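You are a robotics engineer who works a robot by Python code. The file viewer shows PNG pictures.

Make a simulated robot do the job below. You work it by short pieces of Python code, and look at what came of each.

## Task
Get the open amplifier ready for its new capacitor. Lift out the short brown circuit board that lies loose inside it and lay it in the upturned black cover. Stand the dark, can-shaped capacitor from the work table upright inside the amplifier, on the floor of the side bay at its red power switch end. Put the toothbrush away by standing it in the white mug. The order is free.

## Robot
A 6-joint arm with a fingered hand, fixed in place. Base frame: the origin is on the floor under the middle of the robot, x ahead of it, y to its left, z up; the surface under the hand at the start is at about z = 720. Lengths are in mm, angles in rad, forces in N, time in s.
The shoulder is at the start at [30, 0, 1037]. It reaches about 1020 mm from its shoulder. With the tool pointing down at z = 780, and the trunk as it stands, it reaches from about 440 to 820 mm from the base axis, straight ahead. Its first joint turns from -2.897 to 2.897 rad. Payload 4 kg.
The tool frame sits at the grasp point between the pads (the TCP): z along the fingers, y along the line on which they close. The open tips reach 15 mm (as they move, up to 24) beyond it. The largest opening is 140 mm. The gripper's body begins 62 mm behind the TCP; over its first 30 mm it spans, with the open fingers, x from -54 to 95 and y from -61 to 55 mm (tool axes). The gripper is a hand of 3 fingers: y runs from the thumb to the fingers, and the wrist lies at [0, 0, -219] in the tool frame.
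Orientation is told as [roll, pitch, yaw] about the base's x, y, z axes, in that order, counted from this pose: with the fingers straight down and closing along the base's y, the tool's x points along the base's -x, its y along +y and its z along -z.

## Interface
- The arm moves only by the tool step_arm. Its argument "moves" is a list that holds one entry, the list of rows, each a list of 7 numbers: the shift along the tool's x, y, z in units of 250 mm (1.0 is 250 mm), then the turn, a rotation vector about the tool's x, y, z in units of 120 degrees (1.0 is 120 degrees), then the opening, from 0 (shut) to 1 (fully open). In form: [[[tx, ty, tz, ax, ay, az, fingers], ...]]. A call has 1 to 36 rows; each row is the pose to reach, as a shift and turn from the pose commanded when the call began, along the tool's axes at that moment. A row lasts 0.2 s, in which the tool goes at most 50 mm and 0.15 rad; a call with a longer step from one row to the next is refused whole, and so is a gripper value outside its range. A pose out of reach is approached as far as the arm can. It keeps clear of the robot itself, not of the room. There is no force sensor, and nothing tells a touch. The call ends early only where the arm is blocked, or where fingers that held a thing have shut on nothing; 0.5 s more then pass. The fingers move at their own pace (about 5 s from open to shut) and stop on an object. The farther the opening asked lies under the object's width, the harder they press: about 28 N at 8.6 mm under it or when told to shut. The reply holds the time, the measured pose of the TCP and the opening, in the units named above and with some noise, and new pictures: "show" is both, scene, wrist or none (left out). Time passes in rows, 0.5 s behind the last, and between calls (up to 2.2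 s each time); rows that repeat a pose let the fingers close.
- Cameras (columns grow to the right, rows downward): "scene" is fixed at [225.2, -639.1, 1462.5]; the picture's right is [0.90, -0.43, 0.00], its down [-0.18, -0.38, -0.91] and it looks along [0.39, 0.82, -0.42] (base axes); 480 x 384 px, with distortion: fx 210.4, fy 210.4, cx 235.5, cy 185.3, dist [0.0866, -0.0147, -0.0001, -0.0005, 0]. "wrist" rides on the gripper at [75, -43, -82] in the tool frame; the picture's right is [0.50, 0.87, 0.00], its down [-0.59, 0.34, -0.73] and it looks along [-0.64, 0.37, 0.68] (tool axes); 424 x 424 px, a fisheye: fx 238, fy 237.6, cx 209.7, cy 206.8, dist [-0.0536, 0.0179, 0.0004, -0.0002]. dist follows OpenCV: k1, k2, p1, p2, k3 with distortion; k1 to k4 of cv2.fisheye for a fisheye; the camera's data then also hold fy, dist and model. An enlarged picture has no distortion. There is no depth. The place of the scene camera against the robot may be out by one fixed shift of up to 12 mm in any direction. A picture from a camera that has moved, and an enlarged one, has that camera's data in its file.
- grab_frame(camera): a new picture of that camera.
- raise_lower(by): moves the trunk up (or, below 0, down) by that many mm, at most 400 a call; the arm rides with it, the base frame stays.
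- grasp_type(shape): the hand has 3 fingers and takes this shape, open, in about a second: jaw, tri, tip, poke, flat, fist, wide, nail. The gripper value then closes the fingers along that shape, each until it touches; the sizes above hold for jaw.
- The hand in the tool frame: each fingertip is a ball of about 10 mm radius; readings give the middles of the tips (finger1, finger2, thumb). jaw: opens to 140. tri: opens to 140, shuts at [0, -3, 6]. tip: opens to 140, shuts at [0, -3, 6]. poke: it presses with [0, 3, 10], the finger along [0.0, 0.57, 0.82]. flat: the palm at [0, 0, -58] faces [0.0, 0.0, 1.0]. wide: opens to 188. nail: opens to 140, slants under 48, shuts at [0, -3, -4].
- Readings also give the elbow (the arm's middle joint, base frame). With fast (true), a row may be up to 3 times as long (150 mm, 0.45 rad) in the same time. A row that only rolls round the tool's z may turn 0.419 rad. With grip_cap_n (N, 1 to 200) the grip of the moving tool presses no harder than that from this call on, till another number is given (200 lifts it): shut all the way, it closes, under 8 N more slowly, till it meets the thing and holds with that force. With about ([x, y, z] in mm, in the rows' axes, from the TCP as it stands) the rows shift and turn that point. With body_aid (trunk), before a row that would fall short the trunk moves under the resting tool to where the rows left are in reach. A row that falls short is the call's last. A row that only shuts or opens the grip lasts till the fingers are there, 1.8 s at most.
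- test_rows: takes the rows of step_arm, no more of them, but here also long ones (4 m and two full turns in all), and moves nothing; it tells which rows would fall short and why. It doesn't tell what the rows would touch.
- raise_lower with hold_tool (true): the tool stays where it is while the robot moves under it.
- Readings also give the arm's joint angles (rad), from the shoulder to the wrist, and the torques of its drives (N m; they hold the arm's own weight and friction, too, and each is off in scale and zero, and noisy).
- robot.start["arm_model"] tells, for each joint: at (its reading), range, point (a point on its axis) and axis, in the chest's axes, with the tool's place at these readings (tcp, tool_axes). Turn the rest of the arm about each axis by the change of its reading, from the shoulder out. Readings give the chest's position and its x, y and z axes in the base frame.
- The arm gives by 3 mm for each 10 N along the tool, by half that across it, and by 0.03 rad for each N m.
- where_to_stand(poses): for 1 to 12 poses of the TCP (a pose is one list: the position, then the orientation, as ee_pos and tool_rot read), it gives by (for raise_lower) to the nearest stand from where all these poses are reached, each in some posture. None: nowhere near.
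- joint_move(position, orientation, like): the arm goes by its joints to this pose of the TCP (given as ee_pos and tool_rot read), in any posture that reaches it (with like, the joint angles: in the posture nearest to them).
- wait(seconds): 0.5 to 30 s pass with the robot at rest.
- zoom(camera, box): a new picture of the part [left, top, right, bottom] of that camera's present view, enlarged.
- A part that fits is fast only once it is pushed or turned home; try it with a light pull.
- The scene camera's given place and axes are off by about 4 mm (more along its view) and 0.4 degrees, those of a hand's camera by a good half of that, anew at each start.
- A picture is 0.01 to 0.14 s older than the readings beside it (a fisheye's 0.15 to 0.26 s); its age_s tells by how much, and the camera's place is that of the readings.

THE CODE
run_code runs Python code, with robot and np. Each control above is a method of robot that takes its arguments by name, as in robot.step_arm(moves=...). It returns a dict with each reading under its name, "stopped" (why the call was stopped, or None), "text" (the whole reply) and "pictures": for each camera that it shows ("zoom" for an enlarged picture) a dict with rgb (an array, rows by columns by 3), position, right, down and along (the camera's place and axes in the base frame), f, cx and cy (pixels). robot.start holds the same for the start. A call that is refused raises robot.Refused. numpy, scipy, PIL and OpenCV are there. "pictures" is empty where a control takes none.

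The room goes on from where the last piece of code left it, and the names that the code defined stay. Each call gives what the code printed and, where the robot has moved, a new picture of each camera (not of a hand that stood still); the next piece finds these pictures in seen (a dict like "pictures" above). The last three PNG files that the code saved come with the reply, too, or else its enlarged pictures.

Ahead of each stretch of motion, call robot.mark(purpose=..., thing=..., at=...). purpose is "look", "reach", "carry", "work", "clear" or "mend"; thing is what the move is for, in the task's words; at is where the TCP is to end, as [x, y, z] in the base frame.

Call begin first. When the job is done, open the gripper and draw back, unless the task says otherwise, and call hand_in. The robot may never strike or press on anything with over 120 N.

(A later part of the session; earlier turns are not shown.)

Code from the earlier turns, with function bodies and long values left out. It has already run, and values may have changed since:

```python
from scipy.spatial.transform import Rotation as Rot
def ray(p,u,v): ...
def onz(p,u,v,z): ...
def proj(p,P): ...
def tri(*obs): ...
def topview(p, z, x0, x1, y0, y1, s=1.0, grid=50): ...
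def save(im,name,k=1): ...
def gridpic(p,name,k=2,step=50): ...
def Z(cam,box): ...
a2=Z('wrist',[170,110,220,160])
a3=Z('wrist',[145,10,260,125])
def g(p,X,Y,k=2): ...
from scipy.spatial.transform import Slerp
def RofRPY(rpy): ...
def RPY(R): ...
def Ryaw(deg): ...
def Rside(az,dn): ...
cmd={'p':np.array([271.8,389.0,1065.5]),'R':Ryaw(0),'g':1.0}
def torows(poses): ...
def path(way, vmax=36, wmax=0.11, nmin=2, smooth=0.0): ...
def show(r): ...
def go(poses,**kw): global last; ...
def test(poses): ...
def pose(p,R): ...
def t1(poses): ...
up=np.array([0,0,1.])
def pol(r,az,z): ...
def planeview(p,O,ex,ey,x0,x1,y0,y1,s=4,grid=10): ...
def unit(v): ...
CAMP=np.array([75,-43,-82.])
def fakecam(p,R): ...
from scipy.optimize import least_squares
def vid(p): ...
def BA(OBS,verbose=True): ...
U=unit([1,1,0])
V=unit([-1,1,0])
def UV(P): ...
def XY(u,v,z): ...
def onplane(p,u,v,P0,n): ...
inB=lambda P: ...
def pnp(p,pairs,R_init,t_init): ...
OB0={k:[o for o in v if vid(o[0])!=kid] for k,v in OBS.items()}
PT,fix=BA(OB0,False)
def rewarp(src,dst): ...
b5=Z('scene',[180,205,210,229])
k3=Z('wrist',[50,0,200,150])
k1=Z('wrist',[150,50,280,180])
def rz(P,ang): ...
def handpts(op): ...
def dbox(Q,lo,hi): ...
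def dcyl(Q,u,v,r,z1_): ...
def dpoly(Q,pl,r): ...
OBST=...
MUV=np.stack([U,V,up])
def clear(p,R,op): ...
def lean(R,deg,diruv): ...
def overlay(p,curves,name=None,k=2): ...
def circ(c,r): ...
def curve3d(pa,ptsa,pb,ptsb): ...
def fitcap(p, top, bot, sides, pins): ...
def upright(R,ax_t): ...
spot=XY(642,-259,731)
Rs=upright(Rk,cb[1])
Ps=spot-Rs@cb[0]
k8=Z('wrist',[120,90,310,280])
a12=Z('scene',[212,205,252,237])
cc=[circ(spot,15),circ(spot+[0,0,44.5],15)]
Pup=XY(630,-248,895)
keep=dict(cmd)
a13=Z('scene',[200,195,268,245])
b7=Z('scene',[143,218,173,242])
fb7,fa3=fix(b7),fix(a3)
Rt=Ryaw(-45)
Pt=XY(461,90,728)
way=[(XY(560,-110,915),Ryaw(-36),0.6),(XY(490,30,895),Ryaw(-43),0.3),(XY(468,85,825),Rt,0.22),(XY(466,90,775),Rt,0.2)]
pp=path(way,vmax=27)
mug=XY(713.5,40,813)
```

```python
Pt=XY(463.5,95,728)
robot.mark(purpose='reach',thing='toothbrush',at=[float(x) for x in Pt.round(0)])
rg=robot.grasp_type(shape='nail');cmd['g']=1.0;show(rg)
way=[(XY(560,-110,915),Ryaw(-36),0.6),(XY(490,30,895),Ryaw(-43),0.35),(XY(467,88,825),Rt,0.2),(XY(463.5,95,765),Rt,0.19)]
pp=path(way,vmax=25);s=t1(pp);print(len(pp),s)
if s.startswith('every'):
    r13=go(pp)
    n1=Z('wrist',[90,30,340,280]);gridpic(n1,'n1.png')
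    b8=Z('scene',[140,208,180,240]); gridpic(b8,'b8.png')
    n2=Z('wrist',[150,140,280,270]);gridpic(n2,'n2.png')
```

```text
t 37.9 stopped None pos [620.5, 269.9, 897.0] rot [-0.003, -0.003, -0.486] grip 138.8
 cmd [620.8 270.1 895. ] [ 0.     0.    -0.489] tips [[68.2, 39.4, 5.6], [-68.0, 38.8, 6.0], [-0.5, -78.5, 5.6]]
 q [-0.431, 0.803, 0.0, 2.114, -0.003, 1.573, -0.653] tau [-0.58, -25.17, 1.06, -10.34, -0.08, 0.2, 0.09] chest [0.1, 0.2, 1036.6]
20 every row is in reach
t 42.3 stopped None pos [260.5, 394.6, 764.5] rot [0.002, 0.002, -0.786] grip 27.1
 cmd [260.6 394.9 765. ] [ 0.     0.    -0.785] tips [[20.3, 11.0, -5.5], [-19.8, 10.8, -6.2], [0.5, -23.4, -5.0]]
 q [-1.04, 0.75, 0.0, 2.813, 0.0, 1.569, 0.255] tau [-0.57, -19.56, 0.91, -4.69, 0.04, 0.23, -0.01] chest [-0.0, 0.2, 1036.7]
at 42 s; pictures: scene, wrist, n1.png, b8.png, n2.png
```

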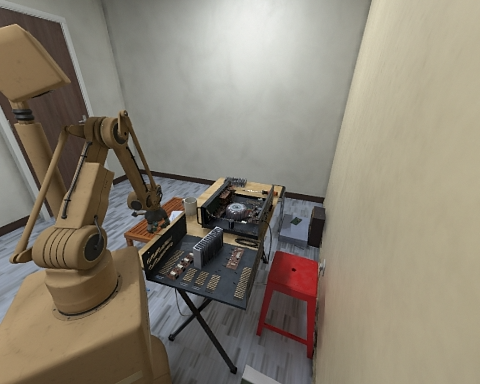

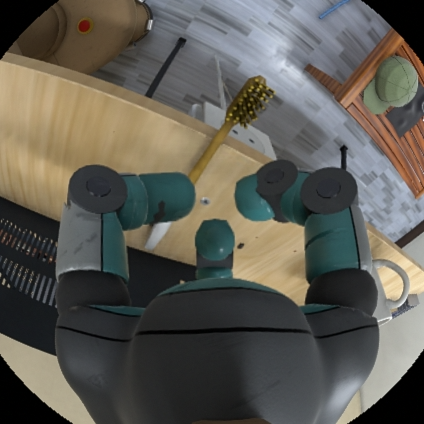

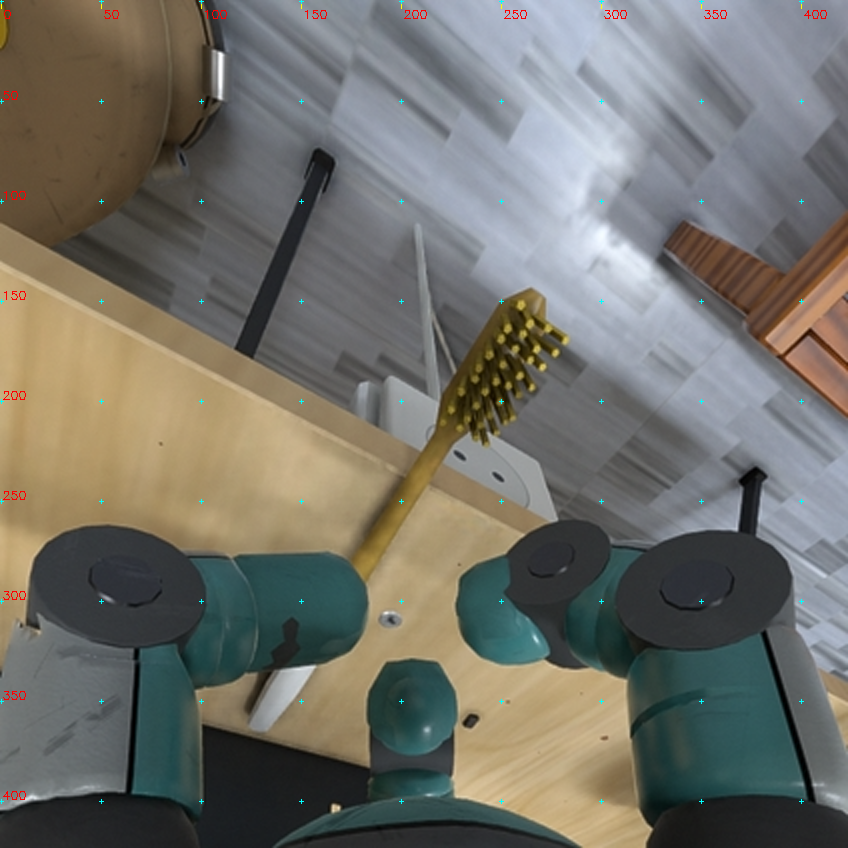

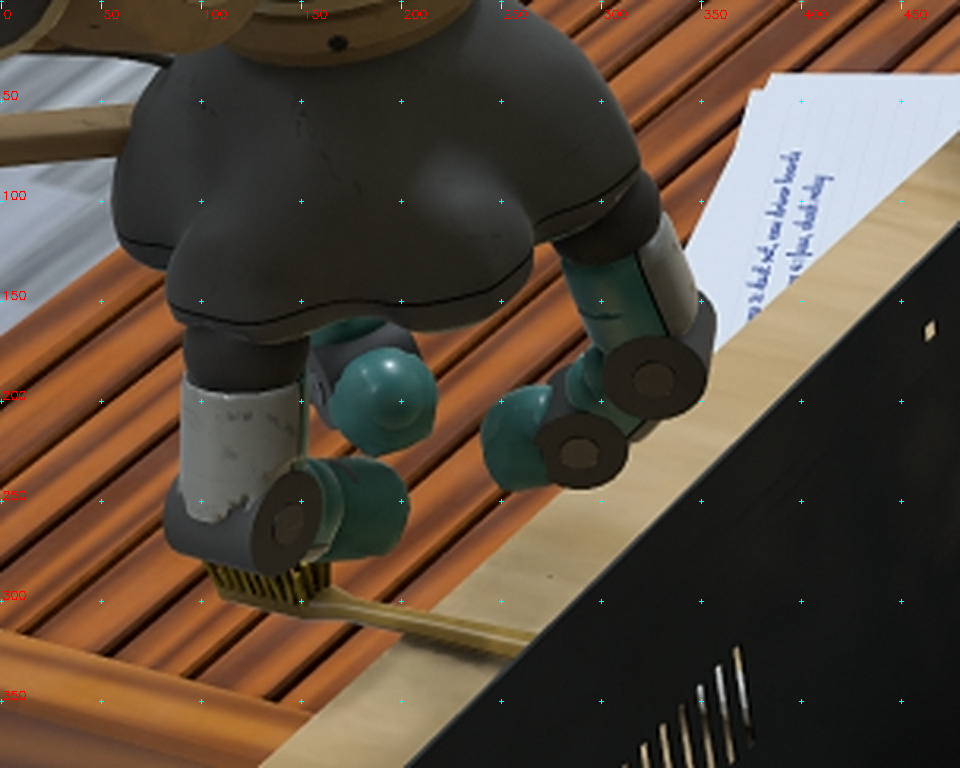

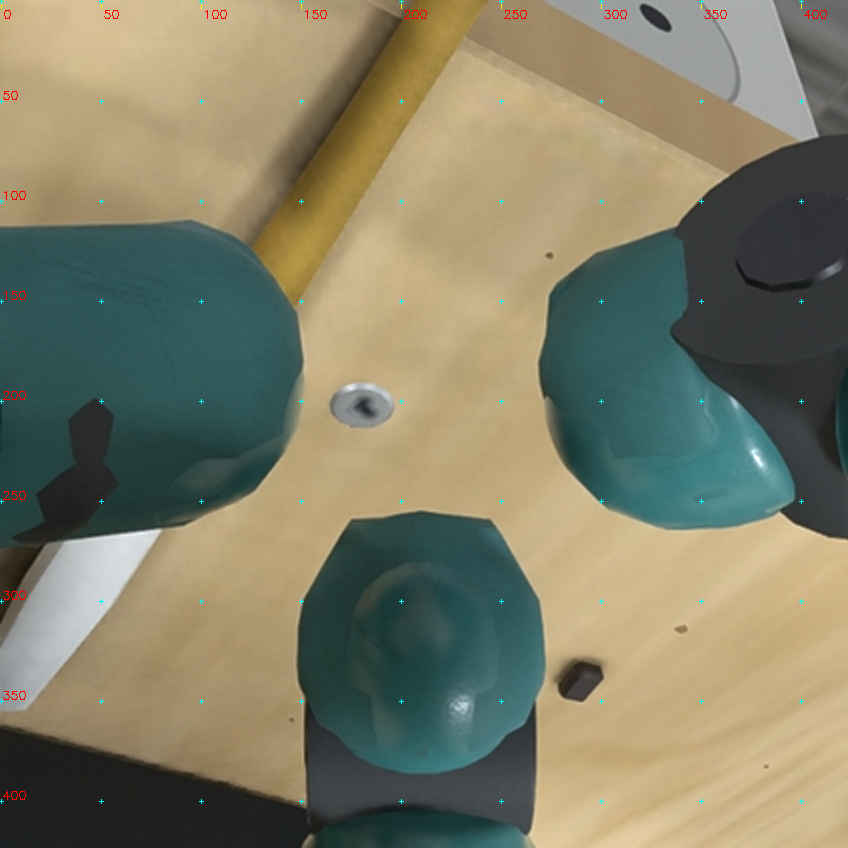

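```python
OB1={k:list(v) for k,v in OB0.items()}
OB1['tscrew']+=[g(k3,665,343),g(n2,362,405)];OB1['crumb']+=[g(k1,138,233),g(n2,581,681)];OB1['dot1']+=[g(k3,667,622),g(n2,292,720)];OB1['cov_bot'].append(g(k3,684,691))
OB1['dot2']=[g(a2,588,355),g(k1,541,425),g(n1,605,738)];OB1['dot3']=[g(a2,661,101),g(k1,471,144),g(n2,766,766)];OB1['dot4']=[g(a2,642,691),g(k1,735,663),g(b5,291,400)]
OB1['dot5']=[g(a3,420,746),g(k1,250,149),g(n2,681,629)];OB1['dot6']=[g(a3,505,549),g(k3,739,210),g(n2,549,256),g(b7,638,453)];OB1['dot7']=[g(a3,419,222),g(n1,161,443)]
OB1['brush_end']=[g(a3,186,565),g(k3,529,561),g(n1,257,729)]
OB1.pop('dot7')
PT,fix=BA(OB1,False)
for k in ('dot1','dot2','dot3','dot4','dot5','dot6','tscrew','brush_end','mug'): print(k,UV(PT[k]).round(1))
fn1,fn2,fb8=fix(n1),fix(n2),fix(b8);print(fn1['position']-n1['position'],n1['position']-cmd['p']-cmd['R']@CAMP)
neck=curve3d(fix(b7),[(330,490),(385,501),(460,516),(540,533),(600,545)],fn1,[(470,395),(441,442),(415,483),(390,523),(362,570)])
print('edge',[UV(onz(*g(fn1,*q),719.5)).round(1) for q in [(0,258),(300,422),(500,520)]])
def rz3(P,ang):
    t=cmd['R'].T@(P-cmd['p']);return np.array([t@[np.cos(ang),np.sin(ang),0],t@[-np.sin(ang),np.cos(ang),0],t[2]]).round(1)
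P,e=tri(g(fn2,421,511),g(fb8,505,489));print('f2 nail',rz3(P,np.radians(150)),e)
ang=np.radians(-90);n=cmd['R']@np.array([1,0,0])
print('thumb nail corner',rz3(onplane(*g(fn2,192,220),cmd['p']+n*6.3,n),ang),'front',[rz3(onplane(*g(fn2,*q),cmd['p'],n),ang) for q in [(258,247),(298,312),(303,365),(295,425)]])
for z_ in (4,6,8): print(z_,[rz3(onplane(*g(fn2,*q),cmd['p']+cmd['R'][:,2]*z_,up),np.radians(150)) for q in [(352,520),(421,511),(490,520)]])
n=cmd['R']@np.array([-np.sin(np.radians(150)),np.cos(np.radians(150)),0]);n*=np.sign(n@(fb8['position']-cmd['p']))
print('f2 joints',[rz3(onplane(*g(fb8,*q),cmd['p']+n*12,n),np.radians(150)) for q in [(655,379),(579,452)]])
save(planeview(fn1,[0,0,722.5],V,-U,30,165,-490,-430,s=6,grid=10),'pv.png')
```

```text
dot1 [506.7 -18.1 720.3]
dot2 [602.   33.7 719.8]
dot3 [559.1  54.9 747.5]
dot4 [659.1  26.6 720.2]
dot5 [546.3  34.1 720.1]
dot6 [487.1  84.9 720.3]
tscrew [480.6  52.7 720.1]
brush_end [461.1 -27.8 725.7]
mug [711.8  39.6 814. ]
[-3.60408848 -1.43020986  0.2483989 ] [ 2.36975131 -1.44655429  0.5       ]
[459.3 127.8 721. ] [0.0, 0.0]
[459.6 116.5 721.4] [0.0, 0.0]
[459.8 101.  722.2] [0.0, 0.0]
[460.3  84.9 722.6] [0.0, 0.0]
[460.8  73.2 722.8] [0.0, 0.0]
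edge [array([361.6, 104.3, 719.5]), array([427. , 102.5, 719.5]), array([488.1, 104. , 719.5])]
f2 nail [17.8  0.7  6.4] [1.7, 1.7]
thumb nail corner [24.1  6.3  3.7] front [array([16. , -0. , 11.9]), array([11.9,  0. ,  6. ]), array([11.2, -0. ,  0.2]), array([11.6, -0. , -6.6])]
4 [array([18.5,  6.3,  4. ]), array([17.2, -0.2,  4. ]), array([18.5, -6.6,  4. ])]
6 [array([20.9,  6.4,  6. ]), array([19.6, -0.2,  6. ]), array([20.9, -6.9,  6. ])]
8 [array([23.3,  6.5,  8. ]), array([22. , -0.3,  8. ]), array([23.3, -7.1,  8. ])]
f2 joints [array([ 54.7,  12. , -25. ]), array([36.1, 12. , -7.6])]
at 42 s; pictures: pv.png
```

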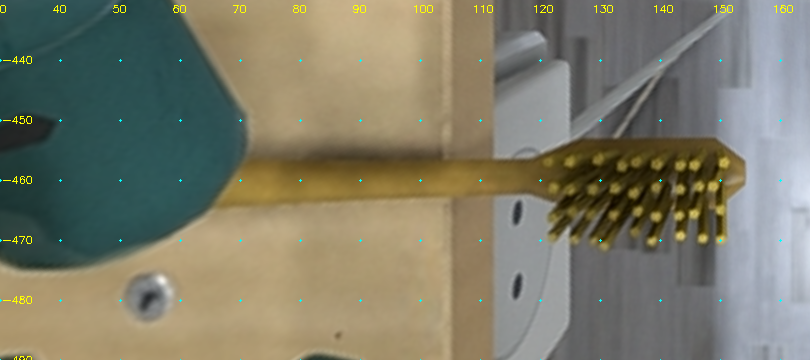

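```python
Pt=XY(464,92,725.0)
robot.mark(purpose='reach',thing='toothbrush',at=[float(x) for x in Pt.round(0)])
p_=cmd['p'].copy()
pp=[(p_+(Pt-p_)*t,Rt,0.19) for t in (0.1,0.33,0.6,0.8,0.93,1.0)]
print(t1(pp))
r14=go(pp)
n3=Z('wrist',[150,130,290,270]);gridpic(n3,'n3.png')
b9=Z('scene',[143,218,173,242]); gridpic(b9,'b9.png')
```

```text
every row is in reach
t 44.0 stopped None pos [263.1, 392.6, 725.8] rot [-0.001, -0.001, -0.787] grip 27.2
 cmd [263.  393.2 725. ] [ 0.     0.    -0.785] tips [[19.9, 11.8, -5.1], [-20.0, 12.1, -5.3], [0.5, -23.4, -5.0]]
 q [-1.033, 0.867, 0.0, 2.904, 0.002, 1.571, 0.248] tau [-0.62, -17.91, 1.16, -3.05, -0.32, 0.0, 0.18] chest [-0.2, 0.2, 1036.7]
at 44 s; pictures: scene, wrist, n3.png, b9.png
```

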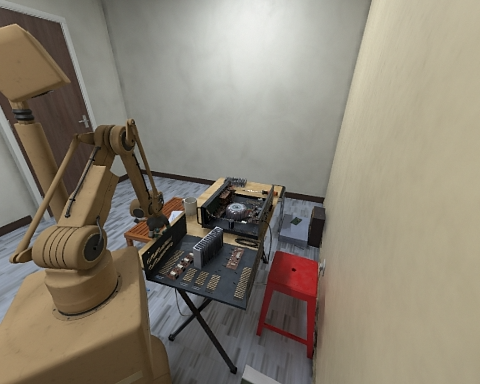

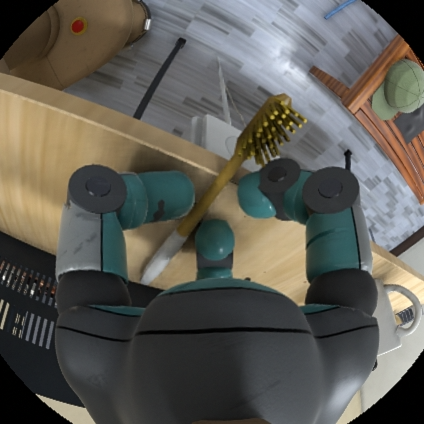

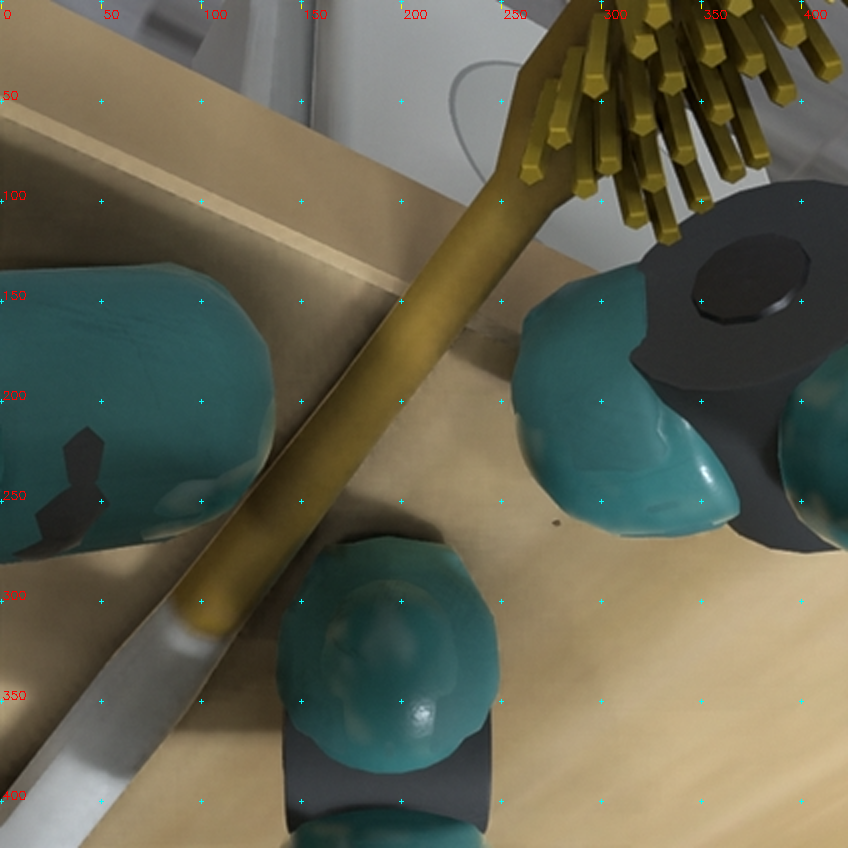

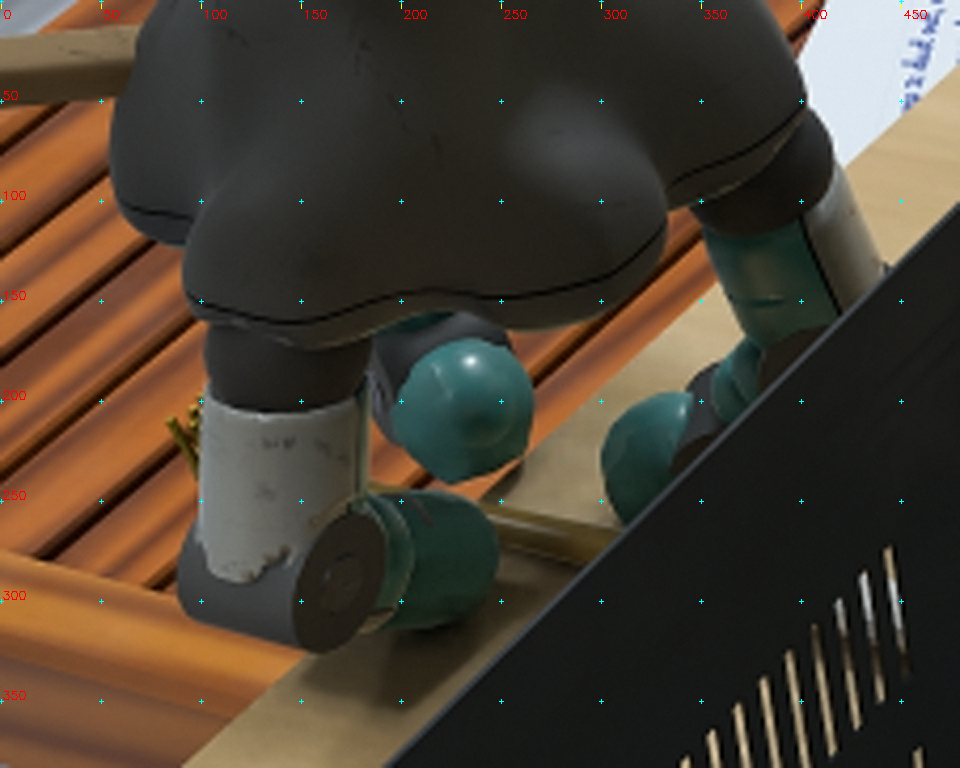

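```python
r15=go([(Pt,Rt,0.0)],grip_cap_n=5)
n4=Z('wrist',[150,130,290,270]);gridpic(n4,'n4.png')
b10=Z('scene',[143,218,173,242]); gridpic(b10,'b10.png')
```

```text
t 45.6 stopped None pos [263.3, 392.6, 726.1] rot [0.002, 0.0, -0.785] grip 7.5
 cmd [263.  393.2 725. ] [ 0.     0.    -0.785] tips [[11.4, 5.6, -2.5], [-10.7, 6.4, -2.4], [0.4, -15.1, -5.4]]
 q [-1.033, 0.866, 0.0, 2.904, 0.0, 1.569, 0.248] tau [-1.06, -18.15, 0.73, -2.78, 0.06, 0.25, 0.11] chest [-0.2, 0.1, 1036.6]
at 46 s; pictures: scene, wrist, n4.png, b10.png
```

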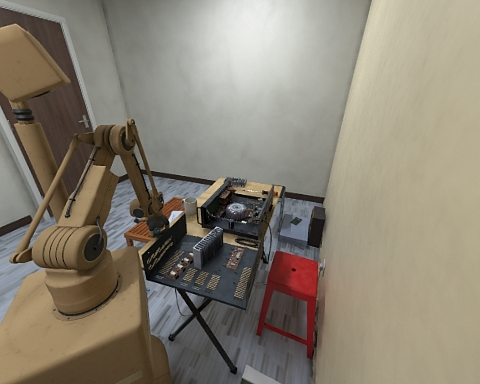

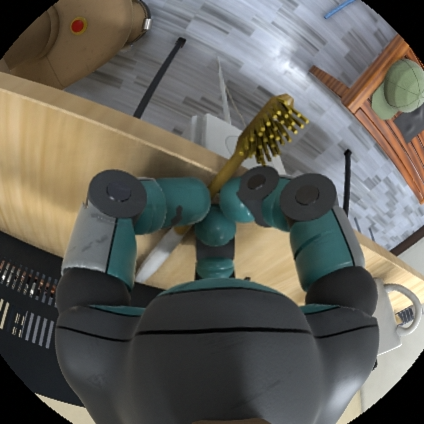

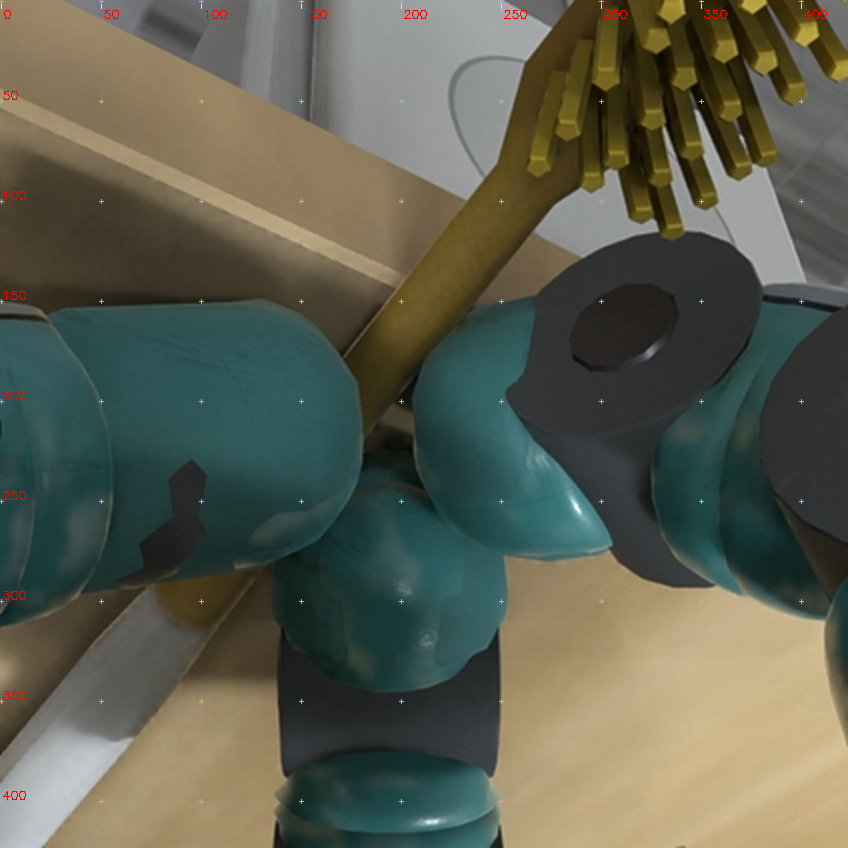

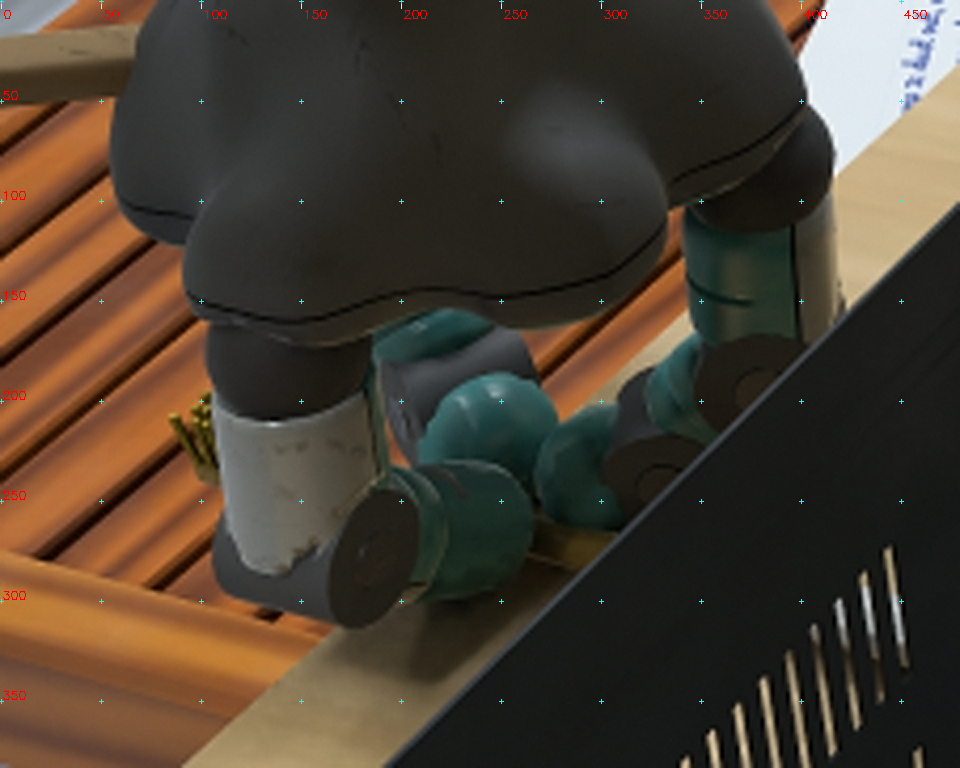

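```python
robot.mark(purpose='carry',thing='toothbrush',at=[485,540,855])
r16=go([(Pt+[0,0,h],Rt,0.0) for h in (3,9,16,20)])
n5=Z('wrist',[110,80,320,290]);gridpic(n5,'n5.png')
b11=Z('scene',[143,215,173,239]); gridpic(b11,'b11.png')
```

```text
t 46.8 stopped None pos [263.5, 393.2, 745.0] rot [0.0, 0.0, -0.785] grip 6.4
 cmd [263.  393.2 745. ] [ 0.     0.    -0.785] tips [[11.1, 6.5, -3.8], [-10.0, 5.9, -4.0], [-0.5, -13.4, -4.6]]
 q [-1.033, 0.81, 0.0, 2.861, 0.0, 1.571, 0.248] tau [-1.04, -20.07, 1.72, -4.3, -0.1, -0.02, 0.06] chest [-0.1, 0.2, 1036.6]
at 47 s; pictures: scene, wrist, n5.png, b11.png
```

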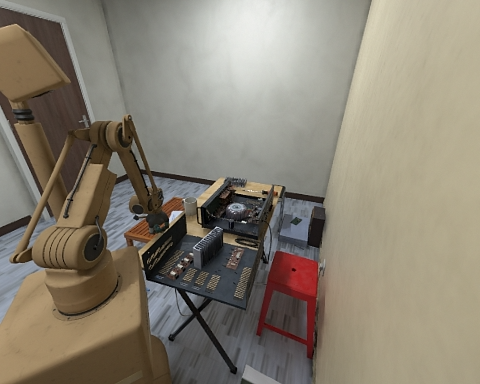

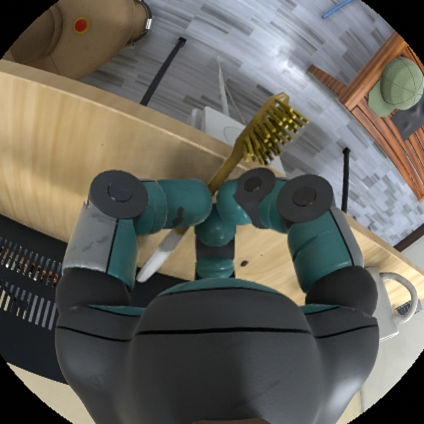

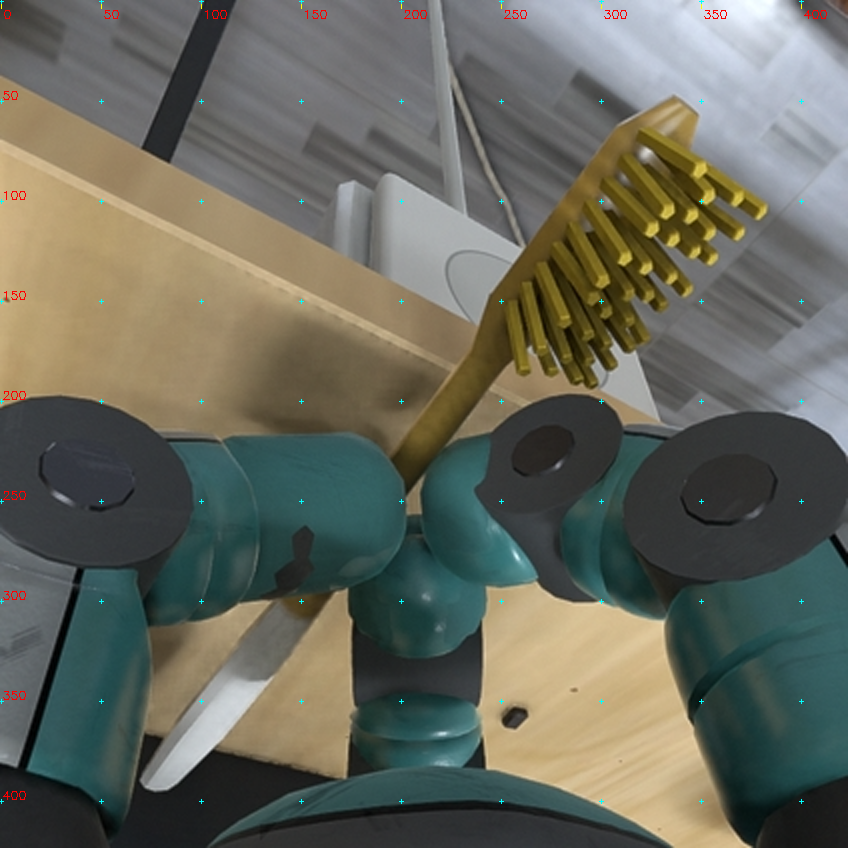

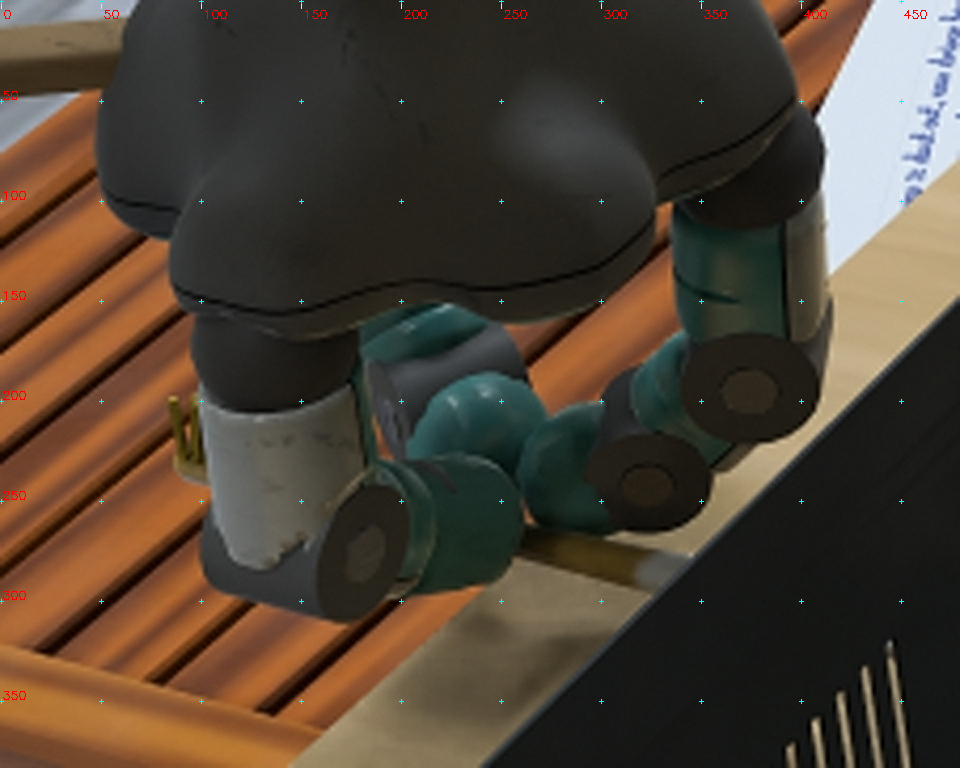

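```python
def atcmd(p):
    pf=dict(fix(p));pf['position']=pf['position']-p['position']+cmd['p']+cmd['R']@CAMP;return pf
toT=lambda P:cmd['R'].T@(np.array(P)-cmd['p'])
fn5,fb11=atcmd(n5),fix(b11)
Ph,e1_=tri(g(fn5,686,104),g(fb11,176,462));Pj,e2_=tri(g(fn5,303,606),g(fb11,638,570))
o,d=ray(*g(fn5,152,786));ts=np.linspace(100,300,2001);cand=o+ts[:,None]*d;Pe=cand[np.argmin(abs(np.linalg.norm(cand-Ph,axis=1)-182))]
print('head',toT(Ph).round(1),e1_,'junction',toT(Pj).round(1),e2_,'end',toT(Pe).round(1))
tE,tH=toT(Pe),toT(Ph)
def nailpts(op):
    r=op/2+10;pts=[];f=lambda a,b:np.interp(r,[13,23],[a,b]) if r<=23 else b+(b-a)*(r-23)/10
    J=[(46,-64),(f(49.5,54.7),f(-22,-25)),(f(26.5,36.1),-8),(r,-4.5)]
    for a in np.radians([30,150,-90]):
        e=np.array([np.cos(a),np.sin(a),0]);n=np.array([-np.sin(a),np.cos(a),0])
        for (r0,z0),(r1_,z1_) in zip(J[:-1],J[1:]):
            for t in np.linspace(0,1,5): pts.append([*(e*(r0+(r1_-r0)*t)+[0,0,z0+(z1_-z0)*t]),11.5])
        for (r0,z0),rr in zip(J[1:3],(12,10.5)):
            for s in (-12,0,12):
                for b in np.linspace(0,2*np.pi,12,endpoint=False): pts.append([*(e*(r0+rr*np.cos(b))+n*s+[0,0,z0+rr*np.sin(b)]),0])
        pts.append([*(e*44+[0,0,-74]),19])
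    return np.vstack([pts,handpts(op)[-483:]])
mug=XY(713,40,813.5)
def dmug(P):
    q=P-mug;d=np.stack([abs(np.hypot(q[:,0],q[:,1])-37.8)-2.1,q[:,2]],1);w=np.linalg.norm(np.maximum(d,0),axis=1)+np.minimum(d.max(1),0)
    hd=np.array([np.cos(np.radians(122)),np.sin(np.radians(122)),0])
    return np.minimum(w,dpoly(q,[hd*40-up*15,hd*60-up*10,hd*72-up*30],7))
HN=nailpts(24);tt=np.linspace(0,1,40);ROD=tE+tt[:,None]*(tH-tE);RR=np.interp(tt*182,[0,30,87,146,182],[5,6.5,4.5,3,6])
out=[]
for dn in (0,5,10,20,30):
  for ro in (-30,-20,-10,0,10,20,30):
    R=Rside(15,dn)@Rot.from_euler('z',ro,degrees=True).as_matrix();Hh=(HN[:,:3]-tE)@R.T;Rd=(ROD-tE)@R.T;b=None
    for h in range(6,60,2):
        for x in range(-28,29,4):
            for y in range(-28,29,4):
                if np.hypot(x,y)>28: continue
                E=np.array([mug[0]+x,mug[1]+y,720+h])
                if (dmug(E+Rd)-RR).min()>2.5 and (dmug(E+Hh)-HN[:,3]).min()>4: b=(h-6,dn,ro,x,y);break
            if b:break
        if b:break
    out.append(b)
  print(out[-7:])
```

```text
head [64.5 -5.   5.7] [0.2, 0.2] junction [-31.2  -5.2   2.7] [0.4, 0.4] end [-117.4   -6.7    1.8]
[(24, 0, -30, 8, -8), (22, 0, -20, 20, -4), (18, 0, -10, -24, -12), (16, 0, 0, -12, -24), (18, 0, 10, -4, -16), (22, 0, 20, -12, -4), (30, 0, 30, 0, 8)]
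[(18, 5, -30, 16, -16), (20, 5, -20, 0, 0), (20, 5, -10, 8, 12), (16, 5, 0, 8, -24), (14, 5, 10, -4, -16), (22, 5, 20, -4, -4), (32, 5, 30, -20, 4)]
[(16, 10, -30, 8, -20), (16, 10, -20, 0, -4), (16, 10, -10, 4, 8), (18, 10, 0, 4, -24), (20, 10, 10, -20, -16), (24, 10, 20, -8, -4), (30, 10, 30, -24, 4)]
[(16, 20, -30, -8, -24), (12, 20, -20, -8, -12), (14, 20, -10, -12, 4), (20, 20, 0, -16, 16), (24, 20, 10, -12, -16), (26, 20, 20, -20, -8), (34, 20, 30, -16, 4)]
[(30, 30, -30, -12, -24), (18, 30, -20, -20, -16), (14, 30, -10, -28, 0), (22, 30, 0, -24, 12), (30, 30, 10, -20, -16), (34, 30, 20, -24, -8), (40, 30, 30, -28, 0)]
at 47 s; pictures: none, as the robot has not moved
```

```python
def rodclear(p,R):
    P=np.array(p)+ROD@R.T;Q=P@MUV.T
    c={k:round(float((f(Q)-RR).min()),1) for k,f in OBST.items() if k!='mug'};c['mug']=round(float((dmug(P)-RR).min()),1);c['table']=round(float((P[:,2]-720-RR).min()),1);return c
def wristclear(p,R):
    w=np.array(p)-R[:,2]*219;rd=unit([w[0]-30,w[1],0]);Q=np.array([w,w-rd*50,w-rd*100,w-rd*130+up*50])@MUV.T
    return round(float(min((f(Q)-75).min() for f in OBST.values())),1)
def bestspot(R,h):
    Hh=(HN[:,:3]-tE)@R.T;Rd=(ROD-tE)@R.T;res=[]
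    for x in range(-28,29,2):
        for y in range(-28,29,2):
            E=np.array([mug[0]+x,mug[1]+y,720+h]);a=(dmug(E+Rd)-RR).min();b=(dmug(E+Hh)-HN[:,3]).min();res.append((round(min(a+1,b),1),round(a,1),round(b,1),x,y))
    return max(res)
Rm=Rside(30,18)@Rot.from_euler('z',-14,degrees=True).as_matrix()
for h in (18,22,26,30): print(h,bestspot(Rm,h))
Ppre=mug+[0,0,18]-Rm@tE
sl=Slerp([0,1],Rot.from_matrix([Rt,Rm]));print('turn',np.degrees(Rot.from_matrix(Rt.T@Rm).magnitude()))
way=[(XY(472,92,790),sl(.07).as_matrix(),0),(XY(535,85,875),sl(.38).as_matrix(),0),(XY(640,62,945),sl(.75).as_matrix(),0),(Ppre,Rm,0)]
pp=path(way,vmax=24,wmax=0.095)
for q in pp: print(UV(q[0]).round(0),'end',UV(q[0]+q[1]@tE).round(0),'rod',min(rodclear(*q[:2]).items(),key=lambda x:x[1]),'hand',min(clear(q[0],q[1],10).values()),'wrist',wristclear(*q[:2]))
print(len(pp),t1(pp))
b=bestspot(Rm,24);Pm=np.array([mug[0]+b[3],mug[1]+b[4],744])-Rm@tE;print(Pm,wristclear(Pm,Rm),t1(pp+[(Pm,Rm,0)]))
```

```text
18 (np.float64(4.2), np.float64(3.2), np.float64(4.5), -4, -4)
22 (np.float64(6.8), np.float64(5.8), np.float64(6.9), -8, -4)
26 (np.float64(8.6), np.float64(8.8), np.float64(8.6), -8, -6)
30 (np.float64(10.5), np.float64(9.8), np.float64(10.5), -6, -6)
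turn 110.91081010479571
[465.  92. 751.] end [457. -25. 748.] rod ('coverwall', 10.7) hand 74.1 wrist 86.3
[467.  92. 766.] end [455. -25. 761.] rod ('coverwall', 11.1) hand 73.2 wrist 96.4
[471.  92. 787.] end [455. -24. 779.] rod ('coverwall', 11.8) hand 71.8 wrist 110.5
[478.  92. 805.] end [454. -23. 792.] rod ('coverwall', 13.2) hand 69.9 wrist 122.1
[487.  91. 822.] end [456. -21. 803.] rod ('coverwall', 15.1) hand 68.0 wrist 131.9
[498.  90. 837.] end [460. -19. 811.] rod ('coverwall', 17.3) hand 66.9 wrist 139.9
[510.  88. 850.] end [467. -16. 818.] rod ('coverwall', 19.9) hand 67.6 wrist 146.2
[523.  87. 863.] end [474. -13. 824.] rod ('coverwall', 22.9) hand 69.8 wrist 151.1
[535.  85. 875.] end [482. -10. 830.] rod ('coverwall', 26.3) hand 72.6 wrist 155.1
[548.  83. 888.] end [492.  -6. 835.] rod ('coverwall', 29.7) hand 76.4 wrist 159.1
[562.  80. 902.] end [503.  -3. 842.] rod ('coverwall', 33.0) hand 81.5 wrist 163.3
[576.  76. 915.] end [515.   0. 849.] rod ('coverwall', 36.2) hand 88.4 wrist 166.8
[591.  72. 927.] end [529.   4. 854.] rod ('coverwall', 40.0) hand 96.2 wrist 168.8
[607.  69. 937.] end [545.   7. 857.] rod ('coverwall', 47.9) hand 103.8 wrist 168.4
[624.  65. 943.] end [563.  11. 858.] rod ('coverwall', 60.2) hand 111.0 wrist 165.0
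[642.  62. 945.] end [584.  15. 854.] rod ('coverwall', 76.5) hand 113.7 wrist 157.8
[662.  59. 945.] end [607.  20. 849.] rod ('mug', 70.2) hand 107.0 wrist 149.5
[685.  57. 945.] end [633.  26. 844.] rod ('mug', 45.9) hand 103.2 wrist 142.1
[709.  55. 944.] end [662.  31. 839.] rod ('mug', 23.1) hand 95.4 wrist 135.8
[731.  54. 943.] end [688.  36. 835.] rod ('mug', 19.1) hand 90.8 wrist 131.3
[746.  53. 942.] end [706.  39. 832.] rod ('mug', 29.7) hand 87.8 wrist 128.7
[751.  52. 942.] end [713.  40. 831.] rod ('mug', 35.0) hand 86.7 wrist 127.9
22 every row is in reach
[488.31325962 562.44246983 854.47394491] 68.6 every row is in reach
at 47 s; pictures: scene, wrist
```

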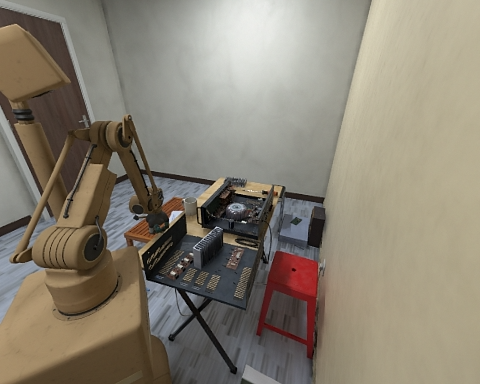

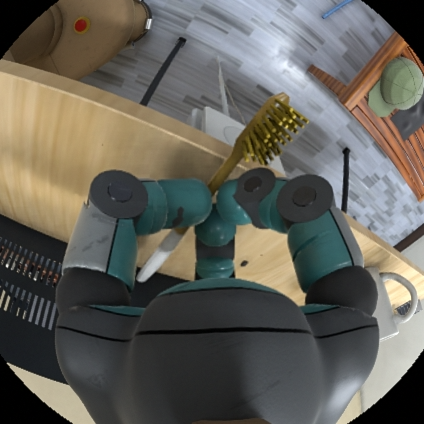

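```python
robot.mark(purpose='carry',thing='toothbrush',at=[float(x) for x in Pm.round(0)])
r17=go(pp)
n6=Z('wrist',[110,80,320,290]);m1=Z('scene',[165,165,228,222]);n7=Z('wrist',[110,190,230,310])
cur2=[circ(mug,39.8),np.array([cmd['p']+cmd['R']@tE,cmd['p']+cmd['R']@tH])]
gridpic(n6,'n6.png');overlay(m1,cur2,'o1.png');overlay(n7,cur2,'o2.png')
```

```text
t 51.6 stopped None pos [496.3, 567.5, 942.6] rot [0.648, 1.177, -1.934] grip 5.9
 cmd [494.3 568.4 942. ] [ 0.64   1.175 -1.939] tips [[9.8, 5.6, -4.8], [-10.0, 5.9, -4.0], [-0.5, -12.6, -6.5]]
 q [-1.021, 0.799, 0.0, 2.564, -0.981, 0.581, 2.388] tau [-1.12, -23.12, 0.43, -7.81, -0.67, -0.59, 0.09] chest [-0.1, 0.2, 1036.7]
at 52 s; pictures: scene, wrist, n6.png, o1.png, o2.png
```

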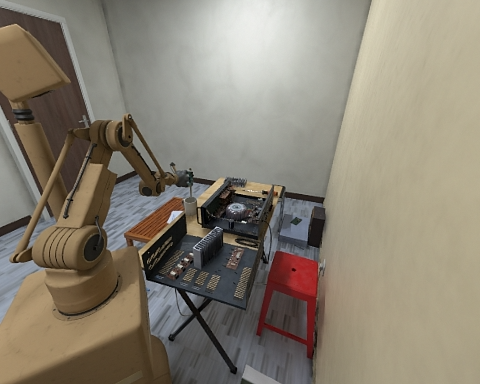

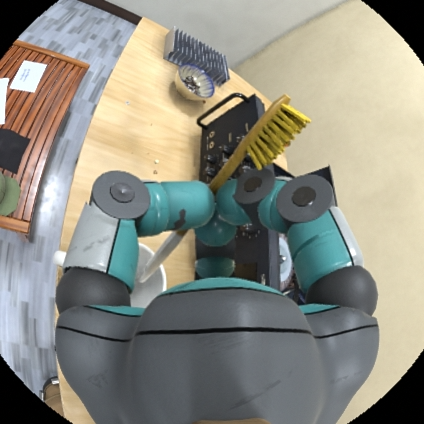

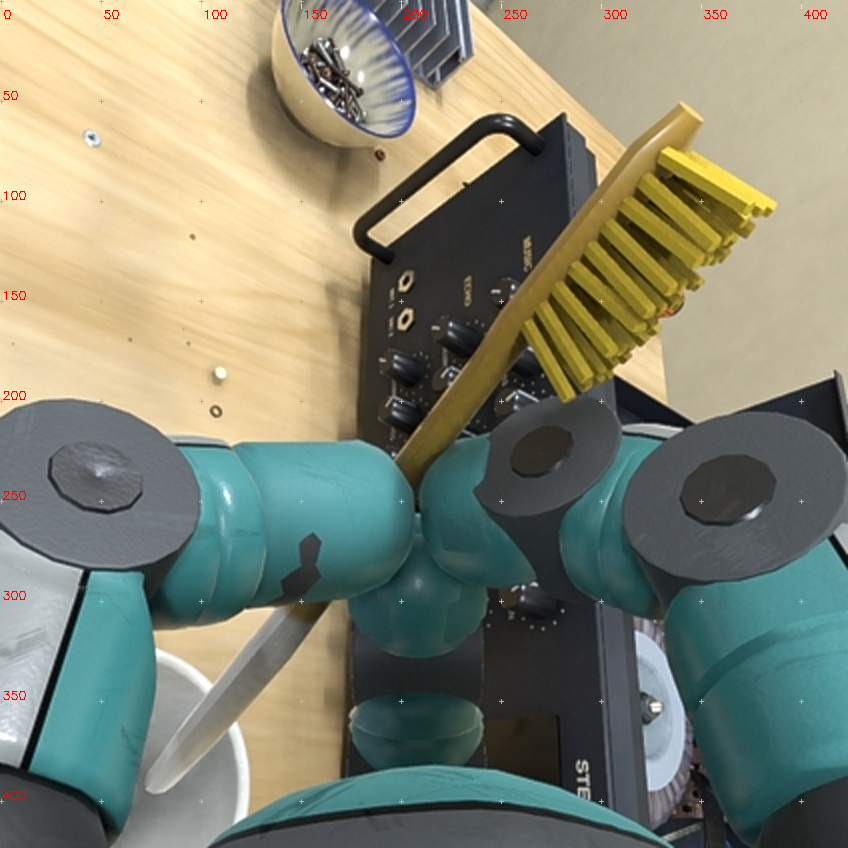

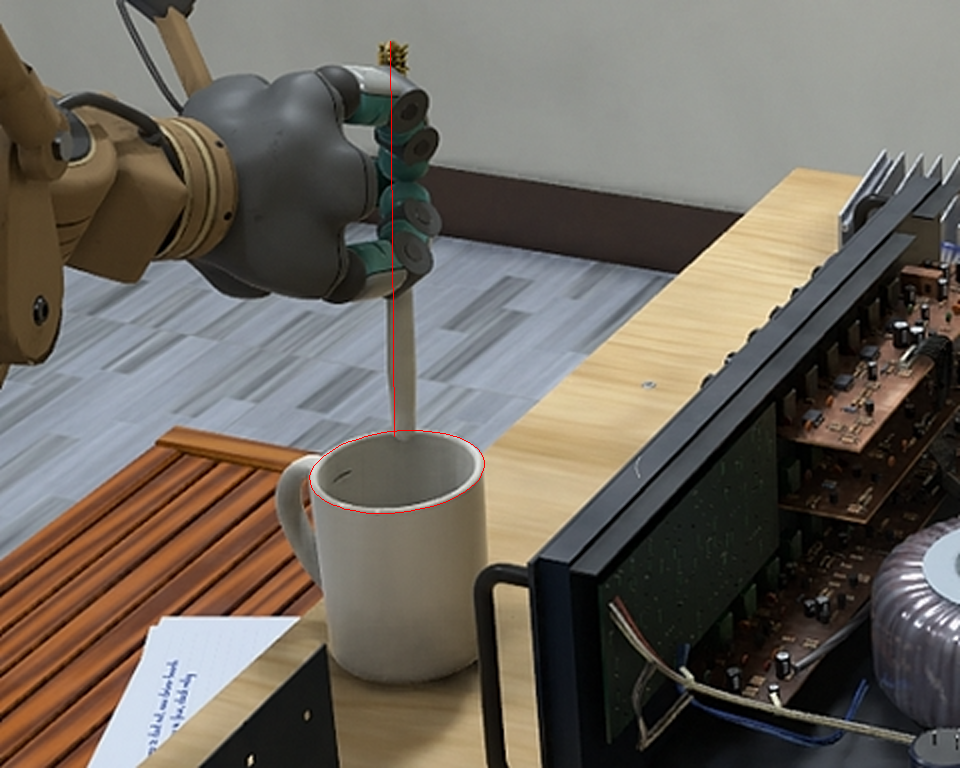

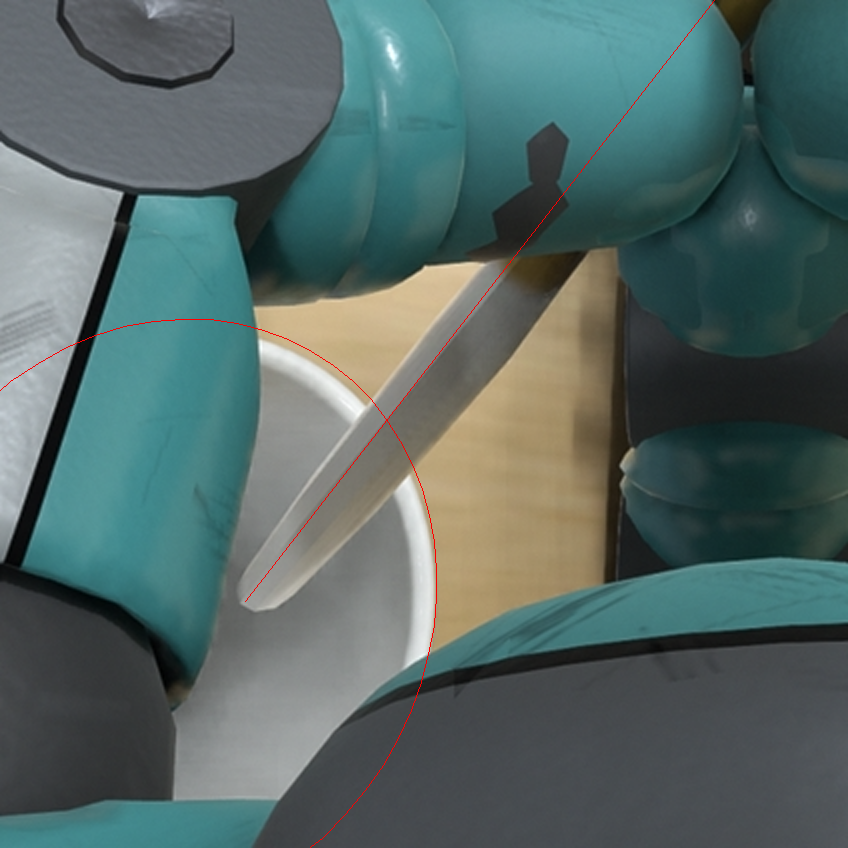

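```python
fn6,fn7,fm1=atcmd(n6),atcmd(n7),fix(m1)
Pe,e1_=tri(g(fn7,258,603),g(fm1,403,437));Ph,e2_=tri(g(fn6,692,110),g(fm1,390,42));print(toT(Pe).round(1),e1_,toT(Ph).round(1),e2_)
rim=np.array([onz(*g(fn7,*q),812.5) for q in [(260,338),(330,374),(365,408),(415,482),(436,575),(430,650)]])
c=least_squares(lambda x:np.linalg.norm(rim[:,:2]-x,axis=1)-39.8,mug[:2]).x;print('mug',mug.round(1),'->',c.round(1))
mug=np.array([*(0.35*mug[:2]+0.65*c),813.5])
tE,tH=toT(Pe),toT(Ph);ROD=tE+tt[:,None]*(tH-tE)
b=bestspot(Rm,23);print(b);Pm=np.array([mug[0]+b[3],mug[1]+b[4],743])-Rm@tE
pp=path([(Pm,Rm,0)],vmax=18)
cl=[(rodclear(*q[:2])['mug'],round(float((dmug(q[0]+HN[:,:3]@Rm.T)-HN[:,3]).min()),1)) for q in pp];print(cl)
s=t1(pp);print(s)
if s.startswith('every') and np.min(cl)>4 and np.linalg.norm(c-XY(713,40,0)[:2])<7:
    robot.mark(purpose='carry',thing='toothbrush',at=[float(x) for x in Pm.round(0)])
    r18=go(pp)
    m2=Z('scene',[168,180,218,220]);n8=Z('wrist',[60,80,320,340])
    cur2=[circ(mug,39.8),np.array([cmd['p']+cmd['R']@tE,cmd['p']+cmd['R']@tH])]
    overlay(m2,cur2,'o1.png');overlay(n8,cur2,'o2.png')
```

```text
[-118.4   -4.1    3.4] [1.3, 1.3] [64.5 -4.3  5.1] [0.4, 0.4]
mug [475.9 532.5 813.5] -> [475.4 531.2]
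(np.float64(8.0), np.float64(7.5), np.float64(8.0), -6, -6)
[(30.0, 79.4), (26.5, 63.7), (19.7, 42.6), (13.6, 23.0), (9.1, 11.3), (7.5, 8.0)]
every row is in reach
t 53.2 stopped None pos [486.7, 564.1, 852.9] rot [0.65, 1.178, -1.931] grip 5.9
 cmd [485.5 563.3 854.3] [ 0.64   1.175 -1.939] tips [[9.8, 5.6, -4.8], [-10.0, 5.9, -4.0], [-0.5, -12.6, -6.5]]
 q [-1.031, 1.005, 0.0, 2.752, -0.99, 0.588, 2.396] tau [-0.91, -25.08, 1.02, -6.31, -0.45, -0.49, 0.08] chest [-0.0, 0.3, 1036.7]
at 53 s; pictures: scene, wrist, o1.png, o2.png
```

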